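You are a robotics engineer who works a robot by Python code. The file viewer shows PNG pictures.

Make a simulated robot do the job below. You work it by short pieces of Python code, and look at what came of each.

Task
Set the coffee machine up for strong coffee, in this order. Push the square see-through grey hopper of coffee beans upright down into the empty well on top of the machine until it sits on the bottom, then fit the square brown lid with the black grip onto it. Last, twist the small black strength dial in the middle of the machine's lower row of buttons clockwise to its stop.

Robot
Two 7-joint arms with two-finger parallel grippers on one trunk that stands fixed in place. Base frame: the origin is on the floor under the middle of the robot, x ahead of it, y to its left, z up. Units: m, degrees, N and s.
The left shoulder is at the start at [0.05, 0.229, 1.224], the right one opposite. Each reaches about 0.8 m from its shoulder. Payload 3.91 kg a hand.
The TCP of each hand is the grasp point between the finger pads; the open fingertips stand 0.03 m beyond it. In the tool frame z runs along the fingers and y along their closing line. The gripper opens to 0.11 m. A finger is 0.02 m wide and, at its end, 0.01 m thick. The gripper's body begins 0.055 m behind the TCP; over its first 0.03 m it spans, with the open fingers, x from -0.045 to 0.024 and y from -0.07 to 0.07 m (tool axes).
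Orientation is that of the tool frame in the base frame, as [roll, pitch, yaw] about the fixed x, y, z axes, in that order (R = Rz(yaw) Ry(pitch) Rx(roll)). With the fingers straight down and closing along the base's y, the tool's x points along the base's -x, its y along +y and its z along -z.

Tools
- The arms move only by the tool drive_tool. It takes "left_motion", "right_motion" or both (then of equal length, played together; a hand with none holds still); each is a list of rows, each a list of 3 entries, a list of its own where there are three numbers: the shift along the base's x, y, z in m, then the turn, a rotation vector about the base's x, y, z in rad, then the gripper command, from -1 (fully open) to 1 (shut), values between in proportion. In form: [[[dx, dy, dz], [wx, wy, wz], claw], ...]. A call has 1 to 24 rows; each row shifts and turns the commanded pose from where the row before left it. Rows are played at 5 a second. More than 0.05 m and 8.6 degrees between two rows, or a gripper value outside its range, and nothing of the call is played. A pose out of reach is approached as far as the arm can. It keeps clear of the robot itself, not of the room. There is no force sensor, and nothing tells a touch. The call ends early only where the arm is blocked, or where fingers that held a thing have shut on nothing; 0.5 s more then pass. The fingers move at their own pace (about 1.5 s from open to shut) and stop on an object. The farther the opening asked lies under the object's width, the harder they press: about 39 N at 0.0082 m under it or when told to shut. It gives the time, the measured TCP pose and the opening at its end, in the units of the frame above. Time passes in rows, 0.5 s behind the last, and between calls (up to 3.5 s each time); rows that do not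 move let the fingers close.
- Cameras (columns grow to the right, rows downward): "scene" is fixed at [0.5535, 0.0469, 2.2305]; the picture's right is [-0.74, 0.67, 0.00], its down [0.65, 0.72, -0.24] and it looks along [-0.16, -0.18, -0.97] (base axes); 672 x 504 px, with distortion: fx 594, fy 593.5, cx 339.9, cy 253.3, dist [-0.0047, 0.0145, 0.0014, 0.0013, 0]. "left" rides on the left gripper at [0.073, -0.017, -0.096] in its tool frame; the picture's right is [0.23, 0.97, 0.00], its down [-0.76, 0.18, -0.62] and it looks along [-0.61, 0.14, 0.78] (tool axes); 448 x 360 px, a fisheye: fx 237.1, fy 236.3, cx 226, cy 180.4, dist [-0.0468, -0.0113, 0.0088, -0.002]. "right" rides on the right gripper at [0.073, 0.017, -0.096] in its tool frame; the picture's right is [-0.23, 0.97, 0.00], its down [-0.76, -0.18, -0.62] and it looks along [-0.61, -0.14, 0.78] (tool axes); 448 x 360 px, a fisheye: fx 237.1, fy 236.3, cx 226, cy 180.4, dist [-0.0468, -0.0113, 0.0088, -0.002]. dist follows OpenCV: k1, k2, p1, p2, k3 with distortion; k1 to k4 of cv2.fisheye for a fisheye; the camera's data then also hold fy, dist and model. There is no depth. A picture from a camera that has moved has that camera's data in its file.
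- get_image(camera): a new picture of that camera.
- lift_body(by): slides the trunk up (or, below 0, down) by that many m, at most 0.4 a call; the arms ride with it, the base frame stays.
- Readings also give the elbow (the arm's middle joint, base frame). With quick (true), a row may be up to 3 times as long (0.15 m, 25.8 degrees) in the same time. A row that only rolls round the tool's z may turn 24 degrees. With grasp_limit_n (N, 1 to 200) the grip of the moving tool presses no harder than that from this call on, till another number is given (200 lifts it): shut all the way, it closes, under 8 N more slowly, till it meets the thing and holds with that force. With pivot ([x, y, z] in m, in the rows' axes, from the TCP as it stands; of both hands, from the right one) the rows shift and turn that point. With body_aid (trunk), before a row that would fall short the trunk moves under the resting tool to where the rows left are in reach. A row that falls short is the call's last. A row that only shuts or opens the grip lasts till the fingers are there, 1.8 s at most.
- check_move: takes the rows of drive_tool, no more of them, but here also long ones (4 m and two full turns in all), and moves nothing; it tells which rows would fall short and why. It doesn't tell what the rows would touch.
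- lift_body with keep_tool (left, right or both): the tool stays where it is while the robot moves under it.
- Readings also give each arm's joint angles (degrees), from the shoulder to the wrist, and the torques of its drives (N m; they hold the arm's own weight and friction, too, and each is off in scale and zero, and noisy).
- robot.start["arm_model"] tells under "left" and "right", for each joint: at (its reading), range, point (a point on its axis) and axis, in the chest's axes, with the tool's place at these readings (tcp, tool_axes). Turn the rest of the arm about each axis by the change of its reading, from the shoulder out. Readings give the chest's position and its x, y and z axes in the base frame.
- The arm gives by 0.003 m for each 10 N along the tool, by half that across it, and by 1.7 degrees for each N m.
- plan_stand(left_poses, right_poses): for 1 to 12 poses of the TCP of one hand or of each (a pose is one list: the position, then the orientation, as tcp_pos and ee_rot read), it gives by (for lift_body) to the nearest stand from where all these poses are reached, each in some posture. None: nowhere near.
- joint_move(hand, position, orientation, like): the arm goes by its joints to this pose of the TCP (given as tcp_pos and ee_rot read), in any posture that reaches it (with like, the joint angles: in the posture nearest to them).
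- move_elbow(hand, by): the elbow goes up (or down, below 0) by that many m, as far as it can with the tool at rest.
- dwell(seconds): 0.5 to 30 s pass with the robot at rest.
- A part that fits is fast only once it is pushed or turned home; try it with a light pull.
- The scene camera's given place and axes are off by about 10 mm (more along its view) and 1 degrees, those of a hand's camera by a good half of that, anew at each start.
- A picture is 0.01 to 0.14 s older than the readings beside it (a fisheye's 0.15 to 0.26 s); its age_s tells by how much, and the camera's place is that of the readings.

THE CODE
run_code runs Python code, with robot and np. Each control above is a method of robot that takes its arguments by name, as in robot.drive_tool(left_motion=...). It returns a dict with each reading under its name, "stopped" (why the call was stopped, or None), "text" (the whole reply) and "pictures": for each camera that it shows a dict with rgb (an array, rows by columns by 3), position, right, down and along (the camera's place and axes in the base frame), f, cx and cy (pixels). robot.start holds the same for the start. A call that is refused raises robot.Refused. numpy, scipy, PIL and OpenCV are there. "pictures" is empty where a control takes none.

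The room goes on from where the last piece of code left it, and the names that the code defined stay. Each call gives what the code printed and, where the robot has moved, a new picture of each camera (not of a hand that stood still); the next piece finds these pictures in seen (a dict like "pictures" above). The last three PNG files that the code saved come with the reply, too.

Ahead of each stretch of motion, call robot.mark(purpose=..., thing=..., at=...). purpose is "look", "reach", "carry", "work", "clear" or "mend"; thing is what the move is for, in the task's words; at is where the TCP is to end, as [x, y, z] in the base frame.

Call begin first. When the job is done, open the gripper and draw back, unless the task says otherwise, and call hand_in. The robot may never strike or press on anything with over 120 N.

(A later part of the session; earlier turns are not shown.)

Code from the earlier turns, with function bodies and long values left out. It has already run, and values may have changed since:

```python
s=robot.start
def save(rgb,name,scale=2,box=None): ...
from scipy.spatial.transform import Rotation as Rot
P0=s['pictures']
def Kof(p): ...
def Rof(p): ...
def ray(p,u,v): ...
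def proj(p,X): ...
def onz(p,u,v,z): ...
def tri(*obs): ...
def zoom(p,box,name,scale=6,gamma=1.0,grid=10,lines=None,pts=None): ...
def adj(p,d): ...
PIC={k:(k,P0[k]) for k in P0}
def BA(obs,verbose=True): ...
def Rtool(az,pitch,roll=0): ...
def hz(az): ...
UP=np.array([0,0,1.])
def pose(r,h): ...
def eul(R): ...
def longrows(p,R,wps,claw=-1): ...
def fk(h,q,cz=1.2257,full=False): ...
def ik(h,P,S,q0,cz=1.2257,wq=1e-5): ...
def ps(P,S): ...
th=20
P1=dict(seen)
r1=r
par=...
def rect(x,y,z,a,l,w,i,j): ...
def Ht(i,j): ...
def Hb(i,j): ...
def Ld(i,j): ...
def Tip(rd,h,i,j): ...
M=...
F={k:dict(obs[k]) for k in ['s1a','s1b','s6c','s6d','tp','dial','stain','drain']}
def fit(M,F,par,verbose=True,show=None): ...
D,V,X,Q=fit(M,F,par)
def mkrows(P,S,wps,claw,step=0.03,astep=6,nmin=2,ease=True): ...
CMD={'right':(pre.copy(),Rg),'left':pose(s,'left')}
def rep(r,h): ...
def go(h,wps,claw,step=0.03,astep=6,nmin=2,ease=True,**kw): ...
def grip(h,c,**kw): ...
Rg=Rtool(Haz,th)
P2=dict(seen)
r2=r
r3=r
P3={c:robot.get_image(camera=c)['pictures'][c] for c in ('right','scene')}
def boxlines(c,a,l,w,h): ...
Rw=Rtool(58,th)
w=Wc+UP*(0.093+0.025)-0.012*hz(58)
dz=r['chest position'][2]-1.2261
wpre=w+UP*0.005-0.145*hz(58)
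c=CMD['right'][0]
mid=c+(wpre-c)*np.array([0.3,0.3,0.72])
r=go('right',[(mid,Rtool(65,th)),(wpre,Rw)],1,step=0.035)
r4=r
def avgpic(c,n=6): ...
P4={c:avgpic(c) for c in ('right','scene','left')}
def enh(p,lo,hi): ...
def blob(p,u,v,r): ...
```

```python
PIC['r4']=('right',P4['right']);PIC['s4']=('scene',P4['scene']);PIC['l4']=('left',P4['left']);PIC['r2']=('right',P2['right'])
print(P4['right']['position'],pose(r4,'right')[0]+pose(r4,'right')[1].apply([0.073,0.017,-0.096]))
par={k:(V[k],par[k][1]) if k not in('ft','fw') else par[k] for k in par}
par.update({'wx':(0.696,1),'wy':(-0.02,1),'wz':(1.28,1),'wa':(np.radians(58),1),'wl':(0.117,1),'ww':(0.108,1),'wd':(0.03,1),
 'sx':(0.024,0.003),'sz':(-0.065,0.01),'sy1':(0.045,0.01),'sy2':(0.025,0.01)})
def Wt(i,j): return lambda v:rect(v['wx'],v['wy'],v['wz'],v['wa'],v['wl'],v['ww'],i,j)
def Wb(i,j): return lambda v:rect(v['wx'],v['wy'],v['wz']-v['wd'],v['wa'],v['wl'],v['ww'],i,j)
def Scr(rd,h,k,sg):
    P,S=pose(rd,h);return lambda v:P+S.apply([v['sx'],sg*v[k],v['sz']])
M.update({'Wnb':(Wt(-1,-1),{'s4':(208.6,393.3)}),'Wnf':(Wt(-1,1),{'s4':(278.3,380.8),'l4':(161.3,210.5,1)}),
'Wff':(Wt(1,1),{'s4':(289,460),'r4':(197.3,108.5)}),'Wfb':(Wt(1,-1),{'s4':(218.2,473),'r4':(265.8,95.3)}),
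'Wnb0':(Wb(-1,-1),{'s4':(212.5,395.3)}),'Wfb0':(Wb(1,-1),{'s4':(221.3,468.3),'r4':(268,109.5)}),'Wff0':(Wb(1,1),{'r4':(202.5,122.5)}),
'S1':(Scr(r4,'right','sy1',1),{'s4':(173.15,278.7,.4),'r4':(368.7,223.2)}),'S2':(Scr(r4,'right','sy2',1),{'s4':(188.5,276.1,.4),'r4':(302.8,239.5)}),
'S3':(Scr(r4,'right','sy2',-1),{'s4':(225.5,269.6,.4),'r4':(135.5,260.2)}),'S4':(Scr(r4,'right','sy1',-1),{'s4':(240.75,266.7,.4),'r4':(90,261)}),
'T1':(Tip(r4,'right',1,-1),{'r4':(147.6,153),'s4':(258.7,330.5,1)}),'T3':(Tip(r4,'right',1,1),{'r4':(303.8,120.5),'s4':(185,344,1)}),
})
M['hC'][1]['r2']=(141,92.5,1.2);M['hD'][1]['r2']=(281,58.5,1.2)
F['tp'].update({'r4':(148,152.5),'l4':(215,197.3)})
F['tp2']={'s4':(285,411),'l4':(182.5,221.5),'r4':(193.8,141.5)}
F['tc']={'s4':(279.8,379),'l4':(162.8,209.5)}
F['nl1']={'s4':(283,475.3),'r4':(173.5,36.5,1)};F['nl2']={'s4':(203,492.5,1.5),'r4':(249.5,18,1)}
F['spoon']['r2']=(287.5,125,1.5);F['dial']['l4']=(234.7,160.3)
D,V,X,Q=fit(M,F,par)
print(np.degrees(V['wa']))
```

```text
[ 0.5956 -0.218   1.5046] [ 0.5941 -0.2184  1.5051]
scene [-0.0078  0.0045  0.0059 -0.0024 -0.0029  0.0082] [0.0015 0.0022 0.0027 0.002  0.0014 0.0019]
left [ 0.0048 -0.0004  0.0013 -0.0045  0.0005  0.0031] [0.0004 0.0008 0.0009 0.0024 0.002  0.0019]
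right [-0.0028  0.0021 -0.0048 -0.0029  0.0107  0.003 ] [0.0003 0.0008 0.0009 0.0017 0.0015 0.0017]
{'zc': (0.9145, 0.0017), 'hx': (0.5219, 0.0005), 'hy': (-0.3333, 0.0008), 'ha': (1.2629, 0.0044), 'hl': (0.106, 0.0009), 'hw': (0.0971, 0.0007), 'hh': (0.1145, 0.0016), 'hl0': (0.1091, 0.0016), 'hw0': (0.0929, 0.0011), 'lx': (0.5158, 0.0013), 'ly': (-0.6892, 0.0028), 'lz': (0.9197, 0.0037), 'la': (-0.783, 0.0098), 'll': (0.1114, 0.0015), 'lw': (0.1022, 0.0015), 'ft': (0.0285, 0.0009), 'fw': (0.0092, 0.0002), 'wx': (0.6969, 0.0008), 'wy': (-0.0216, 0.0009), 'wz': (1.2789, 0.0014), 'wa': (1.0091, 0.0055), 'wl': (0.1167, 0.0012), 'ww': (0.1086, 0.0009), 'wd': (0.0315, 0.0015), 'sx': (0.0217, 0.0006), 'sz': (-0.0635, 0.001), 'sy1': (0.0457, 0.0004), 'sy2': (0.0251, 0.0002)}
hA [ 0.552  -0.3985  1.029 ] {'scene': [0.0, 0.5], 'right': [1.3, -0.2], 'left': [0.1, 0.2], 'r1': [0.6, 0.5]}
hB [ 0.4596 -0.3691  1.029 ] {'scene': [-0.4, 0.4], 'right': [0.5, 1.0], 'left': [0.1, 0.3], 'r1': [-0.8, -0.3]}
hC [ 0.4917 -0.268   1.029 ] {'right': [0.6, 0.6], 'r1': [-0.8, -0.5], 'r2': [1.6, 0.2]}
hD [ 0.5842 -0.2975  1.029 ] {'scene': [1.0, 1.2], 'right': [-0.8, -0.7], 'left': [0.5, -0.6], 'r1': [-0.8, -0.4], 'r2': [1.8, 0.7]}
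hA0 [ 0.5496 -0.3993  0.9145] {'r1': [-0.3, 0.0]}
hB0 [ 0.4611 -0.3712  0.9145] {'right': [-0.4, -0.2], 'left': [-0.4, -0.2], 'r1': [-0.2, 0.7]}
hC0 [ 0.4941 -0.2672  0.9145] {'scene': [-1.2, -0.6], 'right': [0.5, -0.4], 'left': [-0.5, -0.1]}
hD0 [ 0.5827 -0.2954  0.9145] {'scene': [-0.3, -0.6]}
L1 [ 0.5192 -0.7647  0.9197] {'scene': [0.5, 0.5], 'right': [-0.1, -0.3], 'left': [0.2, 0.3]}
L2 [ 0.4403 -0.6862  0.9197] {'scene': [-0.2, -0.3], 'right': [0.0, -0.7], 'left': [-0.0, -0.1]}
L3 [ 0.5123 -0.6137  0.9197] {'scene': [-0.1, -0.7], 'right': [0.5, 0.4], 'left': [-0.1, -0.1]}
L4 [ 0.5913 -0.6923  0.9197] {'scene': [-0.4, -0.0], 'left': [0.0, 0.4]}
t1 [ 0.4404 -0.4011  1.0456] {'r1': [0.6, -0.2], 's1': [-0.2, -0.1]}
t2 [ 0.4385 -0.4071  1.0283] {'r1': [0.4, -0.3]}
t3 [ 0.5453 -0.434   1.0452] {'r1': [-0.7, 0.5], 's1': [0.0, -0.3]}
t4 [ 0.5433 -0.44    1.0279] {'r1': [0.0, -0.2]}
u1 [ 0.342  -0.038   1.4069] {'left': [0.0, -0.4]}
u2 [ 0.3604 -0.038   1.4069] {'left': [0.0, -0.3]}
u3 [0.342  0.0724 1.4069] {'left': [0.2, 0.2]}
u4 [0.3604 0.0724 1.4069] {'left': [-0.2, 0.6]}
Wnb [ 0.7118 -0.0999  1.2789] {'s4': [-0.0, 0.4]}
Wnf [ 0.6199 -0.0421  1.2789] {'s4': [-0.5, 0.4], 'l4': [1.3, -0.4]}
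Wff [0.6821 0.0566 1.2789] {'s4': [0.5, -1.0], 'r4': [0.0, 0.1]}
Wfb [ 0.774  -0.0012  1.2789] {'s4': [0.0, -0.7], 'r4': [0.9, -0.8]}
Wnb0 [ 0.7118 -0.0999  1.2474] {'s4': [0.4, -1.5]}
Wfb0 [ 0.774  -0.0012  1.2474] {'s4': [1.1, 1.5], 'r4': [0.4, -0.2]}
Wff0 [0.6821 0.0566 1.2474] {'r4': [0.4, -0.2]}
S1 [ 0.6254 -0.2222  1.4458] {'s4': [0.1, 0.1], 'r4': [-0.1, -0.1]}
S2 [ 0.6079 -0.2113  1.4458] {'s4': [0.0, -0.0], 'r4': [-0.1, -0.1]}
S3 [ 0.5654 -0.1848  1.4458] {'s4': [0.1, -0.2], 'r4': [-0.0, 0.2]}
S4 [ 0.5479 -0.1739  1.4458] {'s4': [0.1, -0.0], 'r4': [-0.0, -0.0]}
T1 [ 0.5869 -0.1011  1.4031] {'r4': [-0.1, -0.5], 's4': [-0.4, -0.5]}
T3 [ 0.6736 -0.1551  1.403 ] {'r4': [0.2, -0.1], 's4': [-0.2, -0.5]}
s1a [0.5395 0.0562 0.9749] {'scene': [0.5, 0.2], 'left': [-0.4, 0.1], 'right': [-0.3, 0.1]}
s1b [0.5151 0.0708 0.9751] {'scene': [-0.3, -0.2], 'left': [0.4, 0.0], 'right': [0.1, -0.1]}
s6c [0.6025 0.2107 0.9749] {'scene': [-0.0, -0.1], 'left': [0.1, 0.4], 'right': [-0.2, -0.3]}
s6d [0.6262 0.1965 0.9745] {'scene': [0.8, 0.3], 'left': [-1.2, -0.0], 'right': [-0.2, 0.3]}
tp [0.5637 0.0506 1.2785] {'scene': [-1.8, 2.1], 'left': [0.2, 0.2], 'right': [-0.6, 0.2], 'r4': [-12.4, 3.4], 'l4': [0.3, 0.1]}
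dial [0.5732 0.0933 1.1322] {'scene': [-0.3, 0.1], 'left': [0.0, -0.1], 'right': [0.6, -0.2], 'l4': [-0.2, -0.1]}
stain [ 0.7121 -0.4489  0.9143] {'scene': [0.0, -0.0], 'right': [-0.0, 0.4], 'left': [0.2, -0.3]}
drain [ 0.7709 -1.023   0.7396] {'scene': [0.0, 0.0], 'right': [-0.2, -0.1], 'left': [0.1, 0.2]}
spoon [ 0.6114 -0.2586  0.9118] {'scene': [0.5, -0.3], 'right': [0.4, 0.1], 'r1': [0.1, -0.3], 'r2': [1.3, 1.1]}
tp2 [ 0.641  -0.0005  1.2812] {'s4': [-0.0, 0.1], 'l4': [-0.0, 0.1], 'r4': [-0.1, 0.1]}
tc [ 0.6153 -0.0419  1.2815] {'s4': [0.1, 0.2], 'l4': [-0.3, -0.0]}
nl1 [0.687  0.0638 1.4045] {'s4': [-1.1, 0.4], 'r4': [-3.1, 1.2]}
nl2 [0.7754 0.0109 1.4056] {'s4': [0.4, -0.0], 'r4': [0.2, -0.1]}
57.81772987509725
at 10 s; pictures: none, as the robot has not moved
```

```python
del F['tp']['r4']
par={k:(V[k],par[k][1]) if par[k][1]==1 else par[k] for k in par}
D,V,X,Q=fit(M,F,par,show=lambda n:n[0] in 'Wtnd')
P,S=pose(r4,'right');S0=Rtool(0,th)
def hopper_lines(P,S,off=0.0105,dn=0.0925):
    Rh=S*S0.inv()
    b=[P+Rh.apply(rect(off,0,-dn,0,V['hl0'],V['hw0'],i,j)) for i,j in [(1,1),(1,-1),(-1,-1),(-1,1),(1,1)]]
    t=[P+Rh.apply(rect(off,0,-dn+V['hh'],0,V['hl'],V['hw'],i,j)) for i,j in [(1,1),(1,-1),(-1,-1),(-1,1),(1,1)]]
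    return [b,t]
HL=hopper_lines(P,S)
zoom(Q['s4'],(160,265,280,385),'a.png',11,0.6,lines=HL)
zoom(Q['s4'],(160,265,280,385),'b.png',11,0.6)
WL=boxlines([V['wx'],V['wy'],V['wz']-V['wd']],np.degrees(V['wa']),V['wl'],V['ww'],V['wd'])
zoom(Q['r4'],(110,40,360,250),'c.png',6,0.5,lines=HL+WL)
```

```text
scene [-0.0085  0.0046  0.0068 -0.0022 -0.0024  0.0064] [0.0015 0.0022 0.0026 0.002  0.0014 0.0018]
left [ 0.0047 -0.0007  0.0017 -0.0044  0.0011  0.0027] [0.0004 0.0008 0.0008 0.0023 0.002  0.002 ]
right [-0.003   0.0018 -0.0045 -0.0029  0.012   0.0027] [0.0002 0.0007 0.0008 0.0016 0.0015 0.0017]
{'zc': (0.9141, 0.0017), 'hx': (0.522, 0.0005), 'hy': (-0.3329, 0.0008), 'ha': (1.2637, 0.0044), 'hl': (0.106, 0.0009), 'hw': (0.097, 0.0007), 'hh': (0.1147, 0.0016), 'hl0': (0.1089, 0.0016), 'hw0': (0.093, 0.0011), 'lx': (0.5163, 0.0012), 'ly': (-0.6889, 0.0027), 'lz': (0.919, 0.0037), 'la': (-0.7817, 0.0098), 'll': (0.1113, 0.0015), 'lw': (0.1022, 0.0015), 'ft': (0.0289, 0.0008), 'fw': (0.0092, 0.0002), 'wx': (0.6968, 0.0008), 'wy': (-0.0215, 0.0008), 'wz': (1.2787, 0.0014), 'wa': (1.0081, 0.0054), 'wl': (0.1167, 0.0011), 'ww': (0.1084, 0.0009), 'wd': (0.0313, 0.0015), 'sx': (0.0219, 0.0006), 'sz': (-0.0632, 0.0009), 'sy1': (0.0455, 0.0004), 'sy2': (0.025, 0.0002)}
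t1 [ 0.4406 -0.4007  1.0455] {'r1': [0.6, -0.2], 's1': [-0.1, -0.1]}
t2 [ 0.4386 -0.4067  1.0281] {'r1': [0.3, -0.3]}
t3 [ 0.5454 -0.4336  1.0451] {'r1': [-0.7, 0.6], 's1': [0.0, -0.4]}
t4 [ 0.5435 -0.4396  1.0277] {'r1': [-0.0, -0.1]}
Wnb [ 0.7115 -0.0997  1.2787] {'s4': [-0.0, 0.3]}
Wnf [ 0.6199 -0.0419  1.2787] {'s4': [-0.6, 0.5], 'l4': [1.3, -0.3]}
Wff [0.6822 0.0568 1.2787] {'s4': [0.2, -0.8], 'r4': [-0.1, 0.2]}
Wfb [ 0.7738 -0.001   1.2787] {'s4': [-0.2, -0.7], 'r4': [0.7, -0.6]}
Wnb0 [ 0.7115 -0.0997  1.2474] {'s4': [0.3, -1.5]}
Wfb0 [ 0.7738 -0.001   1.2474] {'s4': [0.8, 1.6], 'r4': [0.1, -0.0]}
Wff0 [0.6822 0.0568 1.2474] {'r4': [0.2, -0.2]}
tp [0.5594 0.0498 1.2816] {'scene': [-0.3, -0.1], 'left': [0.1, 0.2], 'right': [0.2, -0.0], 'l4': [0.1, -0.3]}
dial [0.5726 0.0933 1.1325] {'scene': [-0.2, 0.1], 'left': [0.0, -0.1], 'right': [0.5, -0.1], 'l4': [-0.2, -0.1]}
drain [ 0.7717 -1.0218  0.7389] {'scene': [0.0, -0.0], 'right': [-0.2, -0.1], 'left': [0.2, 0.3]}
tp2 [ 0.6411 -0.0004  1.2809] {'s4': [-0.2, 0.3], 'l4': [-0.1, 0.2], 'r4': [-0.2, 0.3]}
tc [ 0.6151 -0.0418  1.2812] {'s4': [0.1, 0.2], 'l4': [-0.3, -0.0]}
nl1 [0.6866 0.0638 1.4046] {'s4': [-1.2, 0.4], 'r4': [-3.5, 1.3]}
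nl2 [0.7752 0.011  1.4055] {'s4': [0.1, -0.0], 'r4': [0.0, -0.0]}
at 10 s; pictures: a.png, b.png, c.png
```

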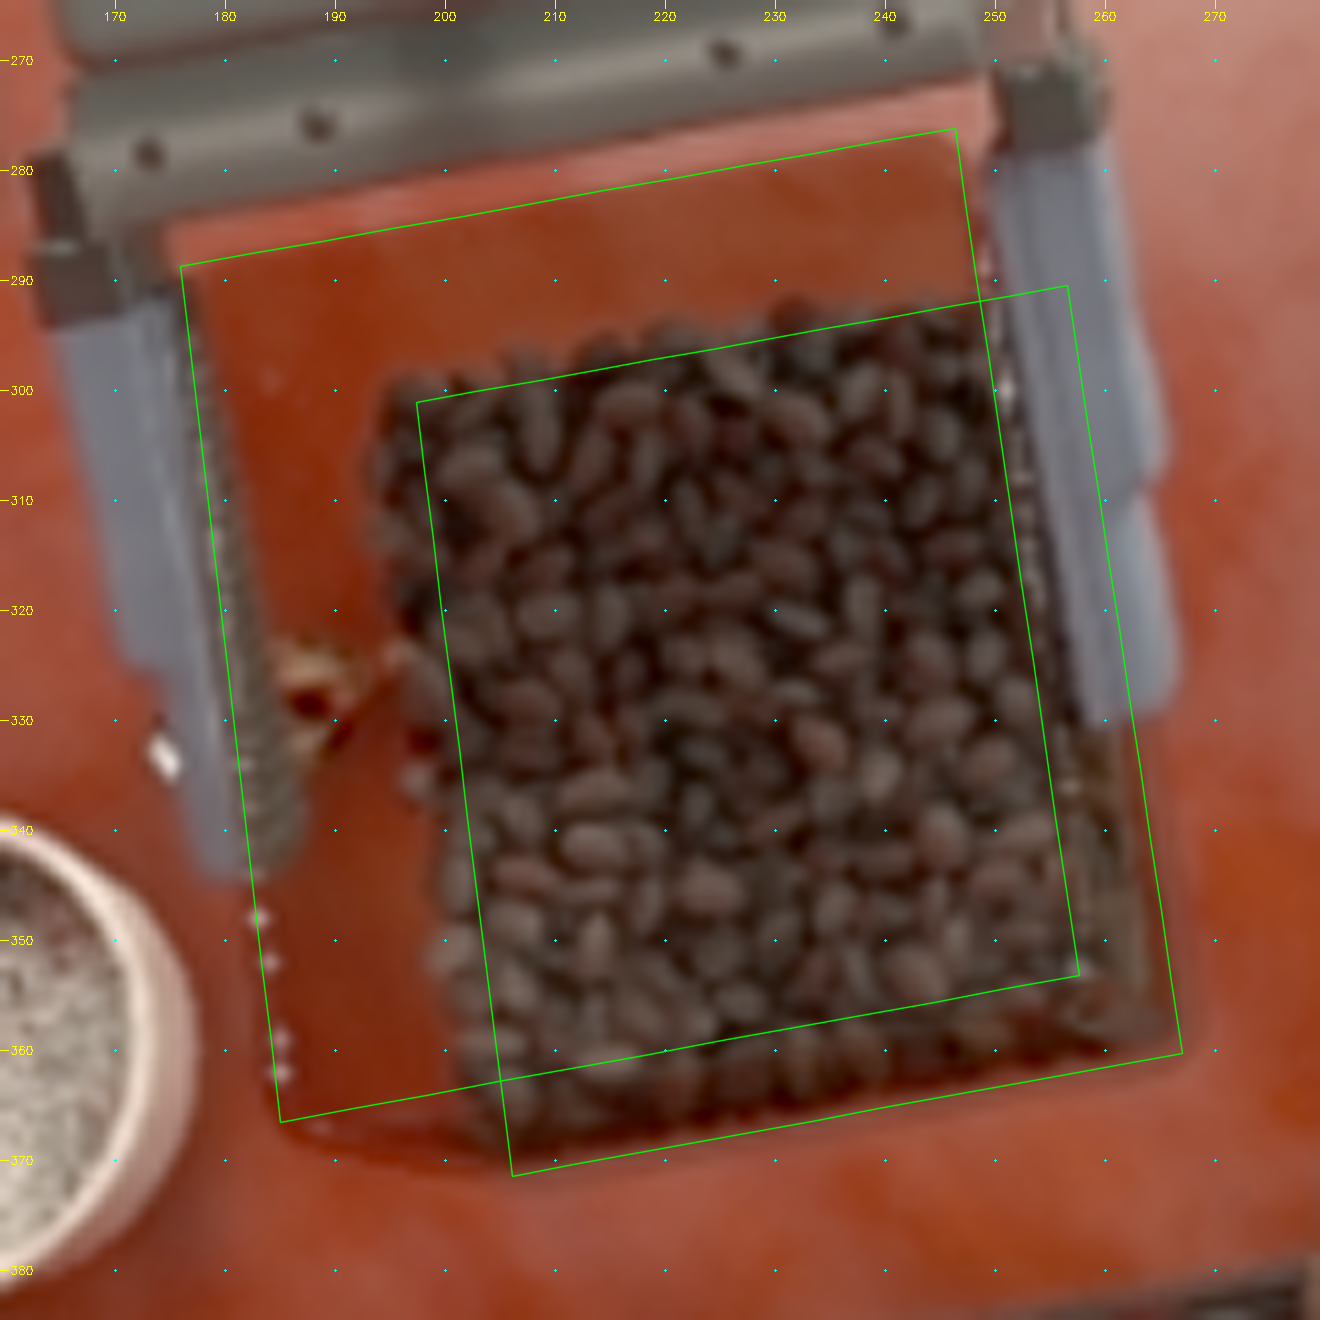

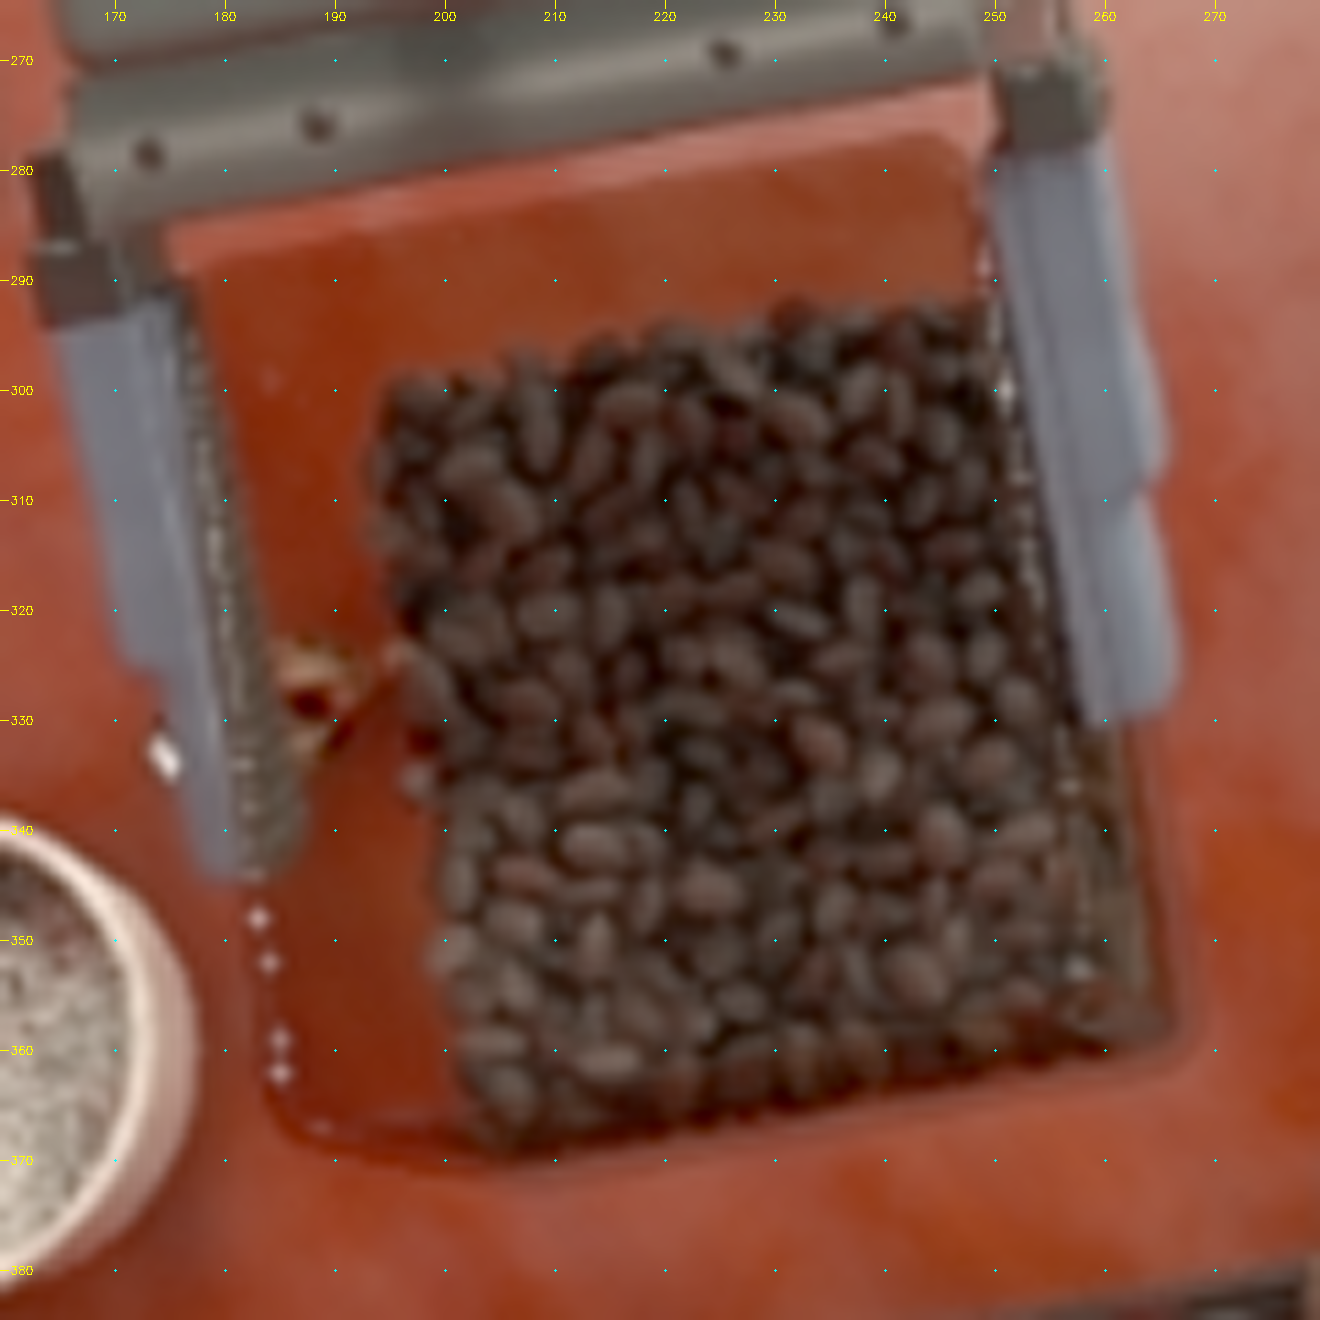

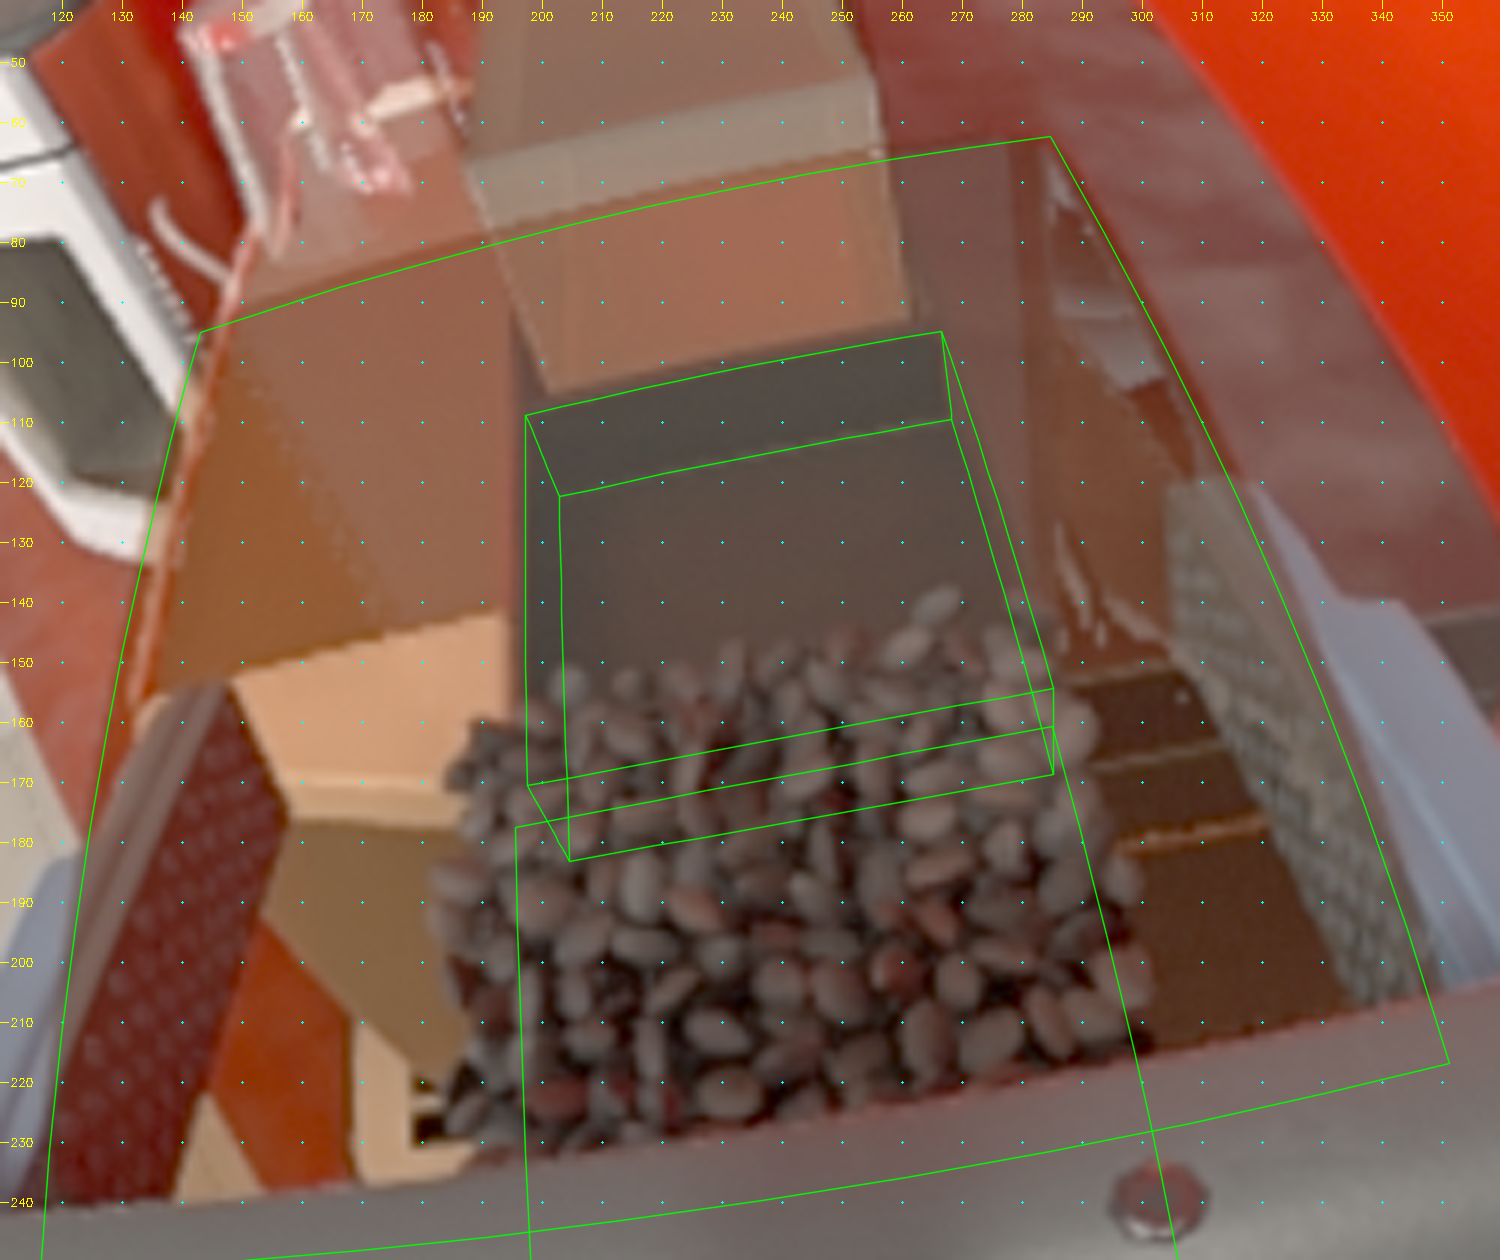

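```python
for nm,p,rd,h in [('l0',P0['left'],s,'left'),('l4',P4['left'],r4,'left'),('r0',P0['right'],s,'right'),('r1',P1['right'],r1,'right'),('r2',P2['right'],r2,'right'),('r3',P3['right'],r3,'right'),('r4',P4['right'],r4,'right')]:
    P,S=pose(rd,h);print(nm,p['position'],P,S.inv().apply(p['position']-P),np.degrees((S.inv()*Rot.from_matrix(Rof(p))).as_rotvec()),fk(h,rd[h+'_joint angles'],rd['chest position'][2])[0])
```

```text
l0 [ 0.2796 -0.0015  1.5303] [0.3512 0.0172 1.4354] [ 0.0716 -0.0187 -0.0949] [-32.5248 -25.7894  73.6845] [0.3509 0.0182 1.4356]
l4 [ 0.28   -0.0014  1.5884] [0.3525 0.0161 1.4927] [ 0.0725 -0.0175 -0.0957] [-32.6418 -25.7538  73.8644] [0.3514 0.0181 1.4921]
r0 [ 0.2366 -0.2633  1.5304] [ 0.3081 -0.2778  1.4349] [ 0.0715  0.0144 -0.0955] [-27.3997 -34.5365  98.6171] [ 0.3083 -0.2775  1.4353]
r1 [ 0.4822 -0.5136  1.1485] [ 0.4839 -0.4461  1.0465] [ 0.0737  0.0182 -0.0959] [-27.4769 -34.493   98.779 ] [ 0.4835 -0.4436  1.0483]
r2 [ 0.5155 -0.4117  1.1069] [ 0.5193 -0.3439  1.0068] [ 0.0715  0.0172 -0.0961] [-27.4134 -34.5247  98.7544] [ 0.5188 -0.3423  1.0066]
r3 [ 0.5157 -0.4119  1.107 ] [ 0.5195 -0.344   1.007 ] [ 0.0713  0.0172 -0.0961] [-27.4132 -34.5069  98.7568] [ 0.5192 -0.3421  1.0068]
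r4 [ 0.5956 -0.218   1.5046] [ 0.6144 -0.1535  1.404 ] [ 0.0729  0.0181 -0.0948] [-27.4535 -34.5429  98.7517] [ 0.6139 -0.1518  1.4027]
at 10 s; pictures: none, as the robot has not moved
```

```python
MT={'right':np.array([0.0727,0.017,-0.0955]),'left':np.array([0.0727,-0.017,-0.0955])}
MR={'right':Rot.from_rotvec(np.radians([-27.44,-34.52,98.72])),'left':Rot.from_rotvec(np.radians([-32.58,-25.77,73.77]))}
def cpose(p,h):
    S=Rot.from_matrix(Rof(p))*MR[h].inv();return np.array(p['position'])-S.apply(MT[h]),S
def crd(p,rd,h):
    P,S=cpose(p,h);return {h+'_tcp_pos':P,h+'_ee_rot':eul(S),h+'_grip_width':rd[h+'_grip_width']}
c1=crd(P1['right'],r1,'right');c4=crd(P4['right'],r4,'right');c0=crd(P0['left'],s,'left')
for n,f in {'t1':Tip(c1,'right',1,-1),'t2':Tip(c1,'right',-1,-1),'t3':Tip(c1,'right',1,1),'t4':Tip(c1,'right',-1,1),
 'u1':Tip(c0,'left',1,-1),'u2':Tip(c0,'left',-1,-1),'u3':Tip(c0,'left',1,1),'u4':Tip(c0,'left',-1,1),'T1':Tip(c4,'right',1,-1),'T3':Tip(c4,'right',1,1),
 'S1':Scr(c4,'right','sy1',1),'S2':Scr(c4,'right','sy2',1),'S3':Scr(c4,'right','sy2',-1),'S4':Scr(c4,'right','sy1',-1)}.items(): M[n]=(f,M[n][1])
D,V,X,Q=fit(M,F,par,show=lambda n:n[0] in 'WS')
Waz=np.degrees(V['wa']);Wc=np.array([V['wx'],V['wy'],V['wz']]);Rw=Rtool(Waz,th)
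CMD['right']=cpose(P4['right'],'right');print(CMD['right'][0],np.degrees((CMD['right'][1]*Rw.inv()).as_rotvec()))
w=Wc+UP*(0.0925+0.009)-0.0113*hz(Waz)
r=go('right',[(w+UP*0.014-0.04*hz(Waz),Rw),(w,Rw)],1,step=0.022)
r5=r;P5={c:avgpic(c) for c in ('right','scene','left')}
P,S=cpose(P5['right'],'right');print(P,(P-w)*1000,np.degrees((S*Rw.inv()).as_rotvec()))
WL=boxlines(Wc-UP*V['wd'],Waz,V['wl'],V['ww'],V['wd']);HL=hopper_lines(P,S,0.0113)
zoom(adj(P5['scene'],D['scene']),(180,360,310,495),'a.png',10,0.5)
zoom(adj(P5['right'],D['right']),(110,20,360,250),'b.png',6,0.5,lines=HL+WL)
zoom(adj(P5['left'],D['left']),(130,180,230,250),'c.png',12,0.5)
```

```text
scene [-0.0098  0.0047  0.0069 -0.0019 -0.0023  0.0048] [0.0015 0.0022 0.0026 0.002  0.0014 0.0018]
left [ 0.0025 -0.0003  0.0021 -0.0046  0.0033  0.003 ] [0.0004 0.0008 0.0009 0.0024 0.002  0.0019]
right [-0.0019  0.001  -0.0052 -0.0052  0.0106  0.0037] [0.0002 0.0008 0.0009 0.0017 0.0015 0.0017]
{'zc': (0.9141, 0.0017), 'hx': (0.5229, 0.0005), 'hy': (-0.3331, 0.0008), 'ha': (1.2626, 0.0044), 'hl': (0.106, 0.0009), 'hw': (0.0971, 0.0007), 'hh': (0.1151, 0.0016), 'hl0': (0.1088, 0.0016), 'hw0': (0.0932, 0.0011), 'lx': (0.5178, 0.0013), 'ly': (-0.6906, 0.0027), 'lz': (0.917, 0.0036), 'la': (-0.7808, 0.0097), 'll': (0.1115, 0.0015), 'lw': (0.1025, 0.0015), 'ft': (0.0285, 0.0009), 'fw': (0.0093, 0.0002), 'wx': (0.6974, 0.0008), 'wy': (-0.022, 0.0009), 'wz': (1.2788, 0.0014), 'wa': (1.0093, 0.0054), 'wl': (0.1167, 0.0011), 'ww': (0.1084, 0.0009), 'wd': (0.0314, 0.0015), 'sx': (0.0223, 0.0006), 'sz': (-0.064, 0.001), 'sy1': (0.0456, 0.0004), 'sy2': (0.025, 0.0002)}
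Wnb [ 0.7122 -0.1003  1.2788] {'s4': [-0.1, 0.3]}
Wnf [ 0.6205 -0.0426  1.2788] {'s4': [-0.6, 0.5], 'l4': [1.5, -0.3]}
Wff [0.6826 0.0562 1.2788] {'s4': [0.2, -0.7], 'r4': [-0.1, 0.3]}
Wfb [ 0.7743 -0.0015  1.2788] {'s4': [-0.2, -0.7], 'r4': [0.6, -0.6]}
Wnb0 [ 0.7122 -0.1003  1.2474] {'s4': [0.3, -1.6]}
Wfb0 [ 0.7743 -0.0015  1.2474] {'s4': [0.8, 1.6], 'r4': [0.1, -0.1]}
Wff0 [0.6826 0.0562 1.2474] {'r4': [0.3, -0.1]}
S1 [ 0.6265 -0.2224  1.4465] {'s4': [0.0, 0.0], 'r4': [-0.2, -0.1]}
S2 [ 0.609  -0.2115  1.4465] {'s4': [0.0, -0.1], 'r4': [-0.2, -0.0]}
S3 [ 0.5665 -0.185   1.4466] {'s4': [0.1, -0.1], 'r4': [-0.2, 0.2]}
S4 [ 0.5491 -0.1741  1.4466] {'s4': [0.1, 0.1], 'r4': [-0.1, -0.0]}
[ 0.6156 -0.1535  1.404 ] [ 0.2713 -0.0929  0.2492]
stopped None pos [ 0.6902 -0.0326  1.3789] err mm [-1.2 -1.  -1.4] rot err [-0.16  0.31  0.04] grip 0.1022
   q [95.8, 17.3, -62.4, 49.9, -72.8, 53.2, -31.1] tau [19.05, 0.39, 6.3, 2.43, 0.58, -1.32, 0.06] chest [0.0004, 0.0009, 1.2814]
[ 0.6892 -0.0325  1.3806] [-2.1819 -0.9565  0.2384] [-0.1523  0.2707 -0.1102]
at 13 s; pictures: scene, right, a.png, b.png, c.png
```

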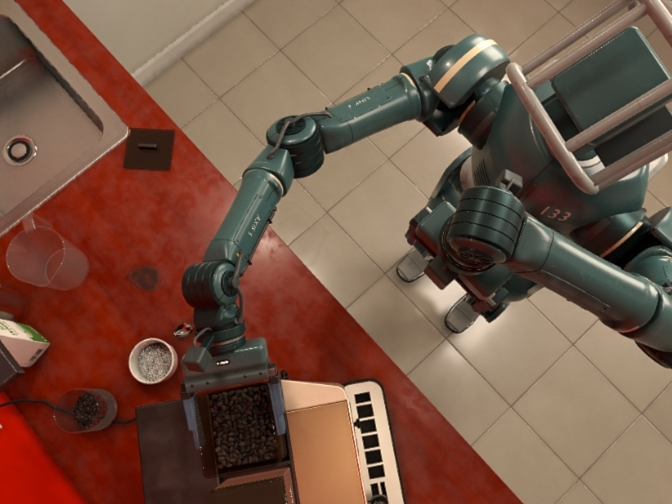

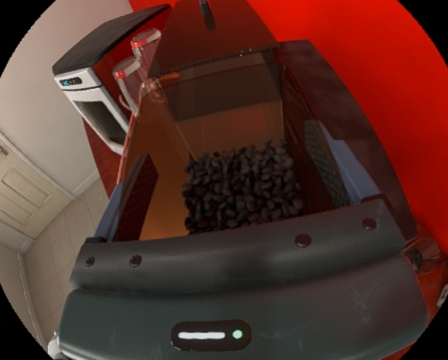

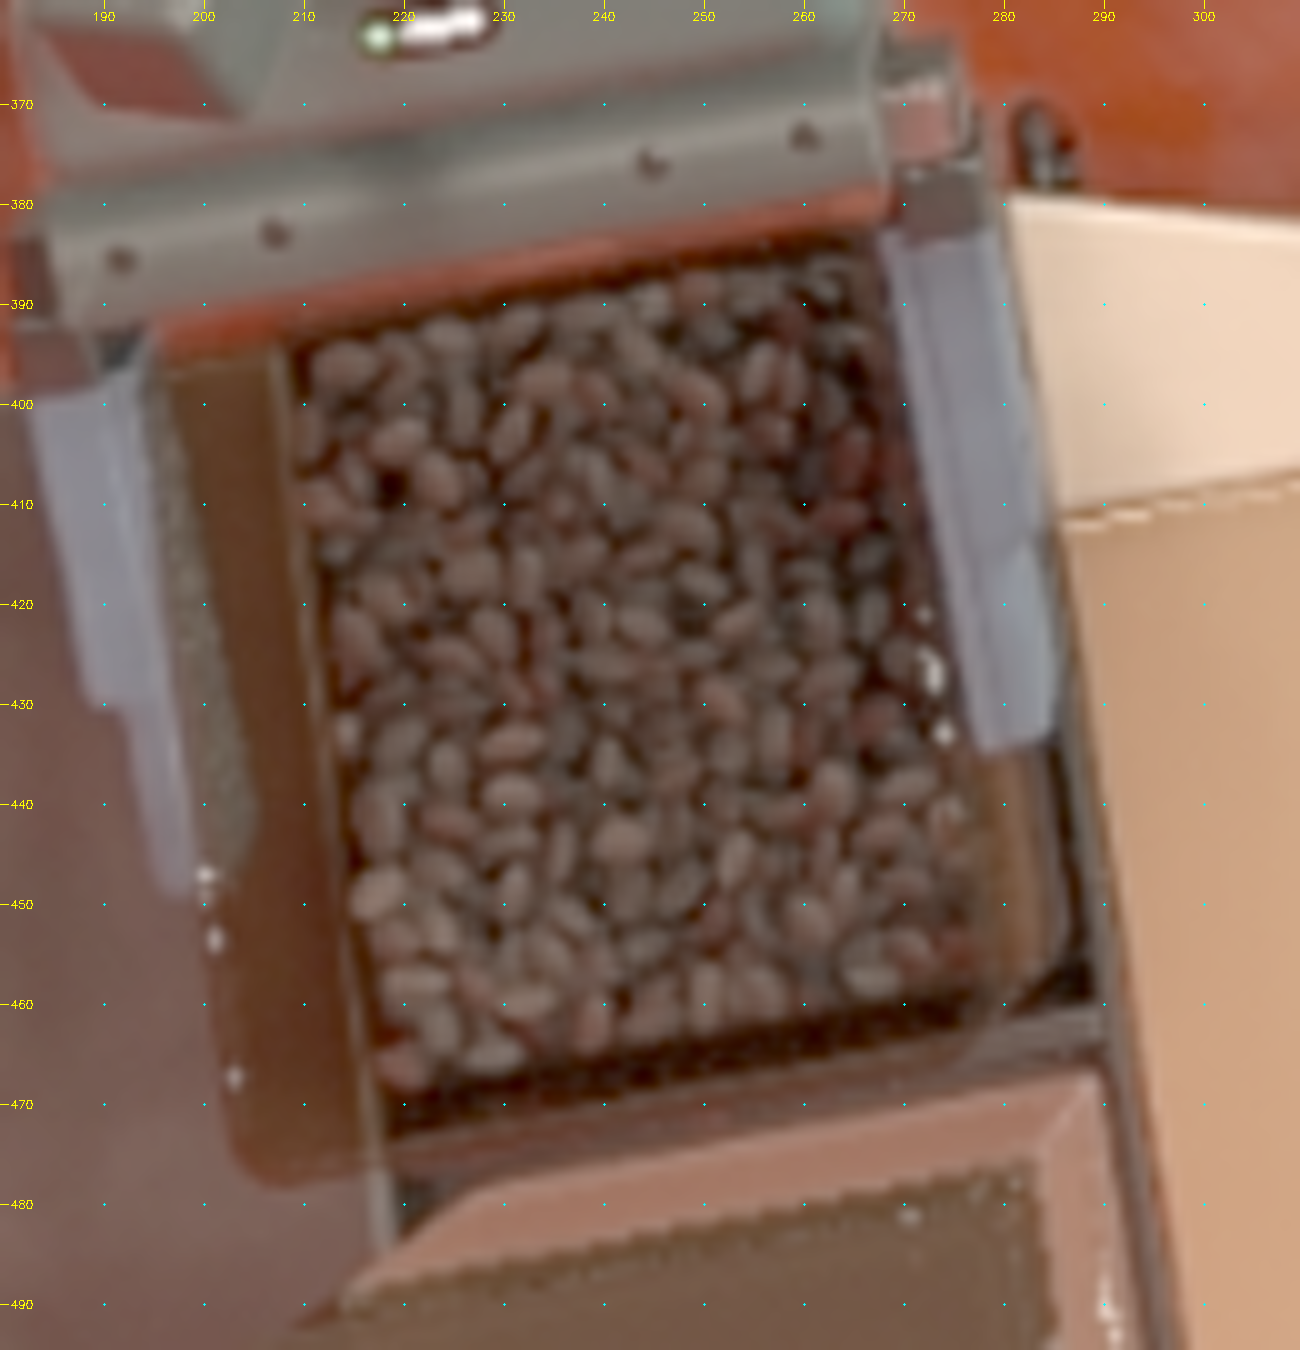

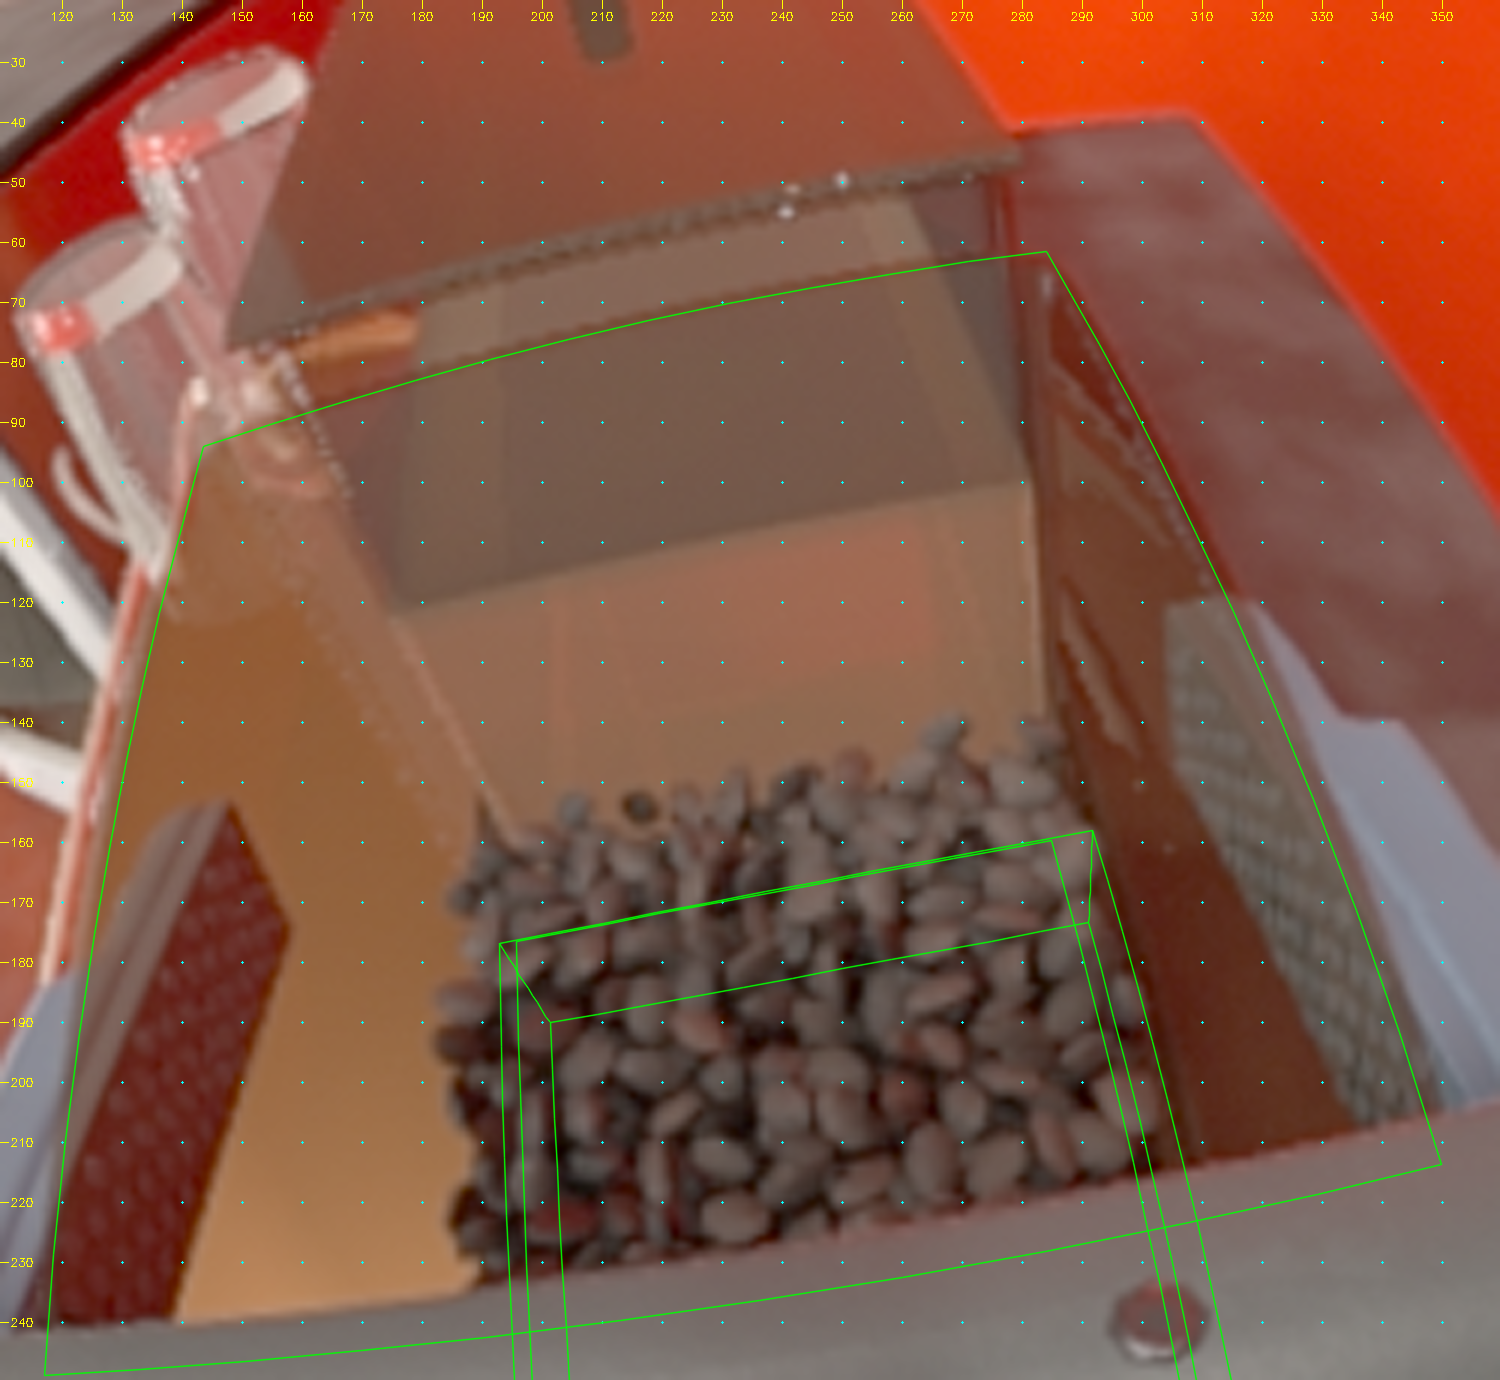

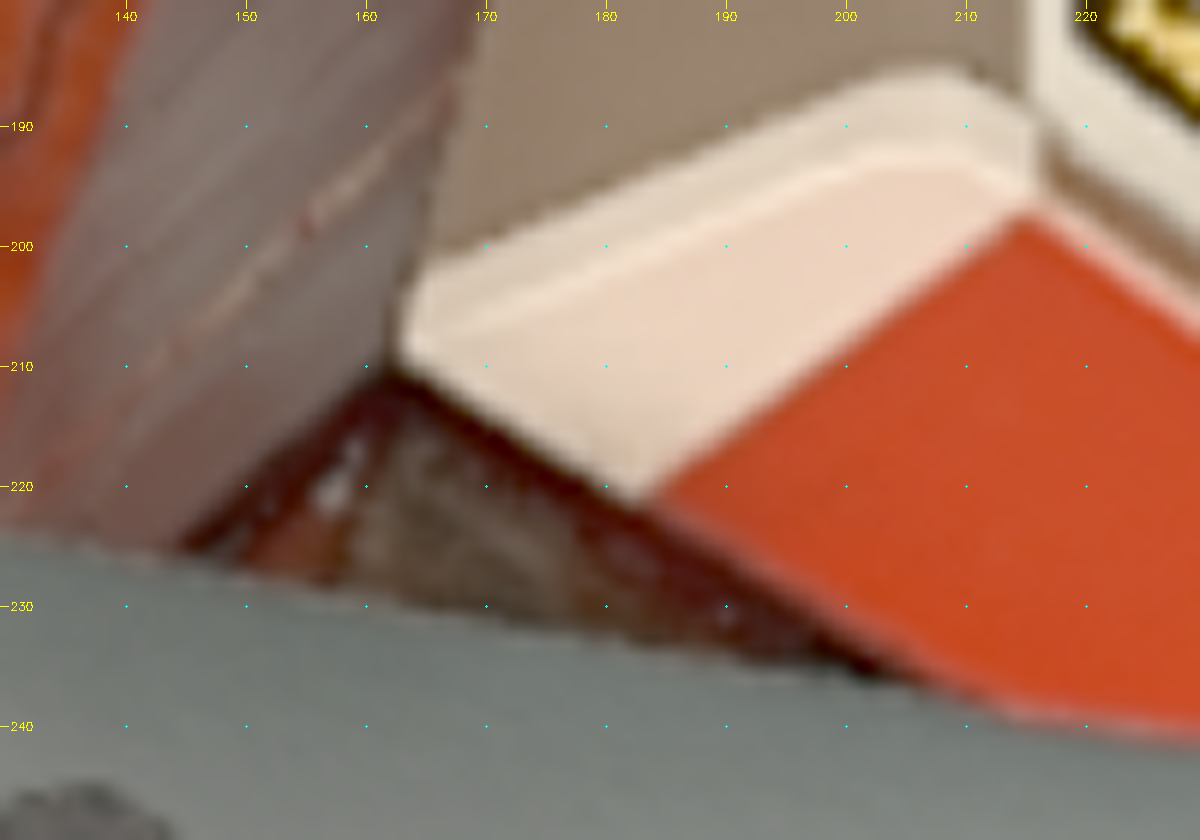

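```python
Qs=adj(P5['scene'],D['scene'])
def screws(P,S): return np.array([P+S.apply([V['sx'],y,V['sz']]) for y in (V['sy1'],V['sy2'],-V['sy2'],-V['sy1'])])
def scene_err(ps_,P,S):
    Qs=adj(ps_,D['scene']);sc=screws(P,S);pr=proj(Qs,sc);ob=np.array([blob(ps_,*x,2.6) for x in pr])
    e=np.array([onz(Qs,*o,x[2])-x for o,x in zip(ob,sc)]);return e,ob
e,ob=scene_err(P5['scene'],P,S);print(e*1000,ob)
zoom(Qs,(180,360,310,495),'a.png',10,0.5,lines=HL+WL[1:2])
```

```text
[[-0.5454  0.2158  0.    ]
 [-0.2315  0.137   0.    ]
 [-0.4377 -0.0325  0.    ]
 [-0.423  -0.2759  0.    ]] [[191.75 385.8 ]
 [207.05 383.18]
 [244.74 376.34]
 [260.05 373.49]]
at 13 s; pictures: a.png
```

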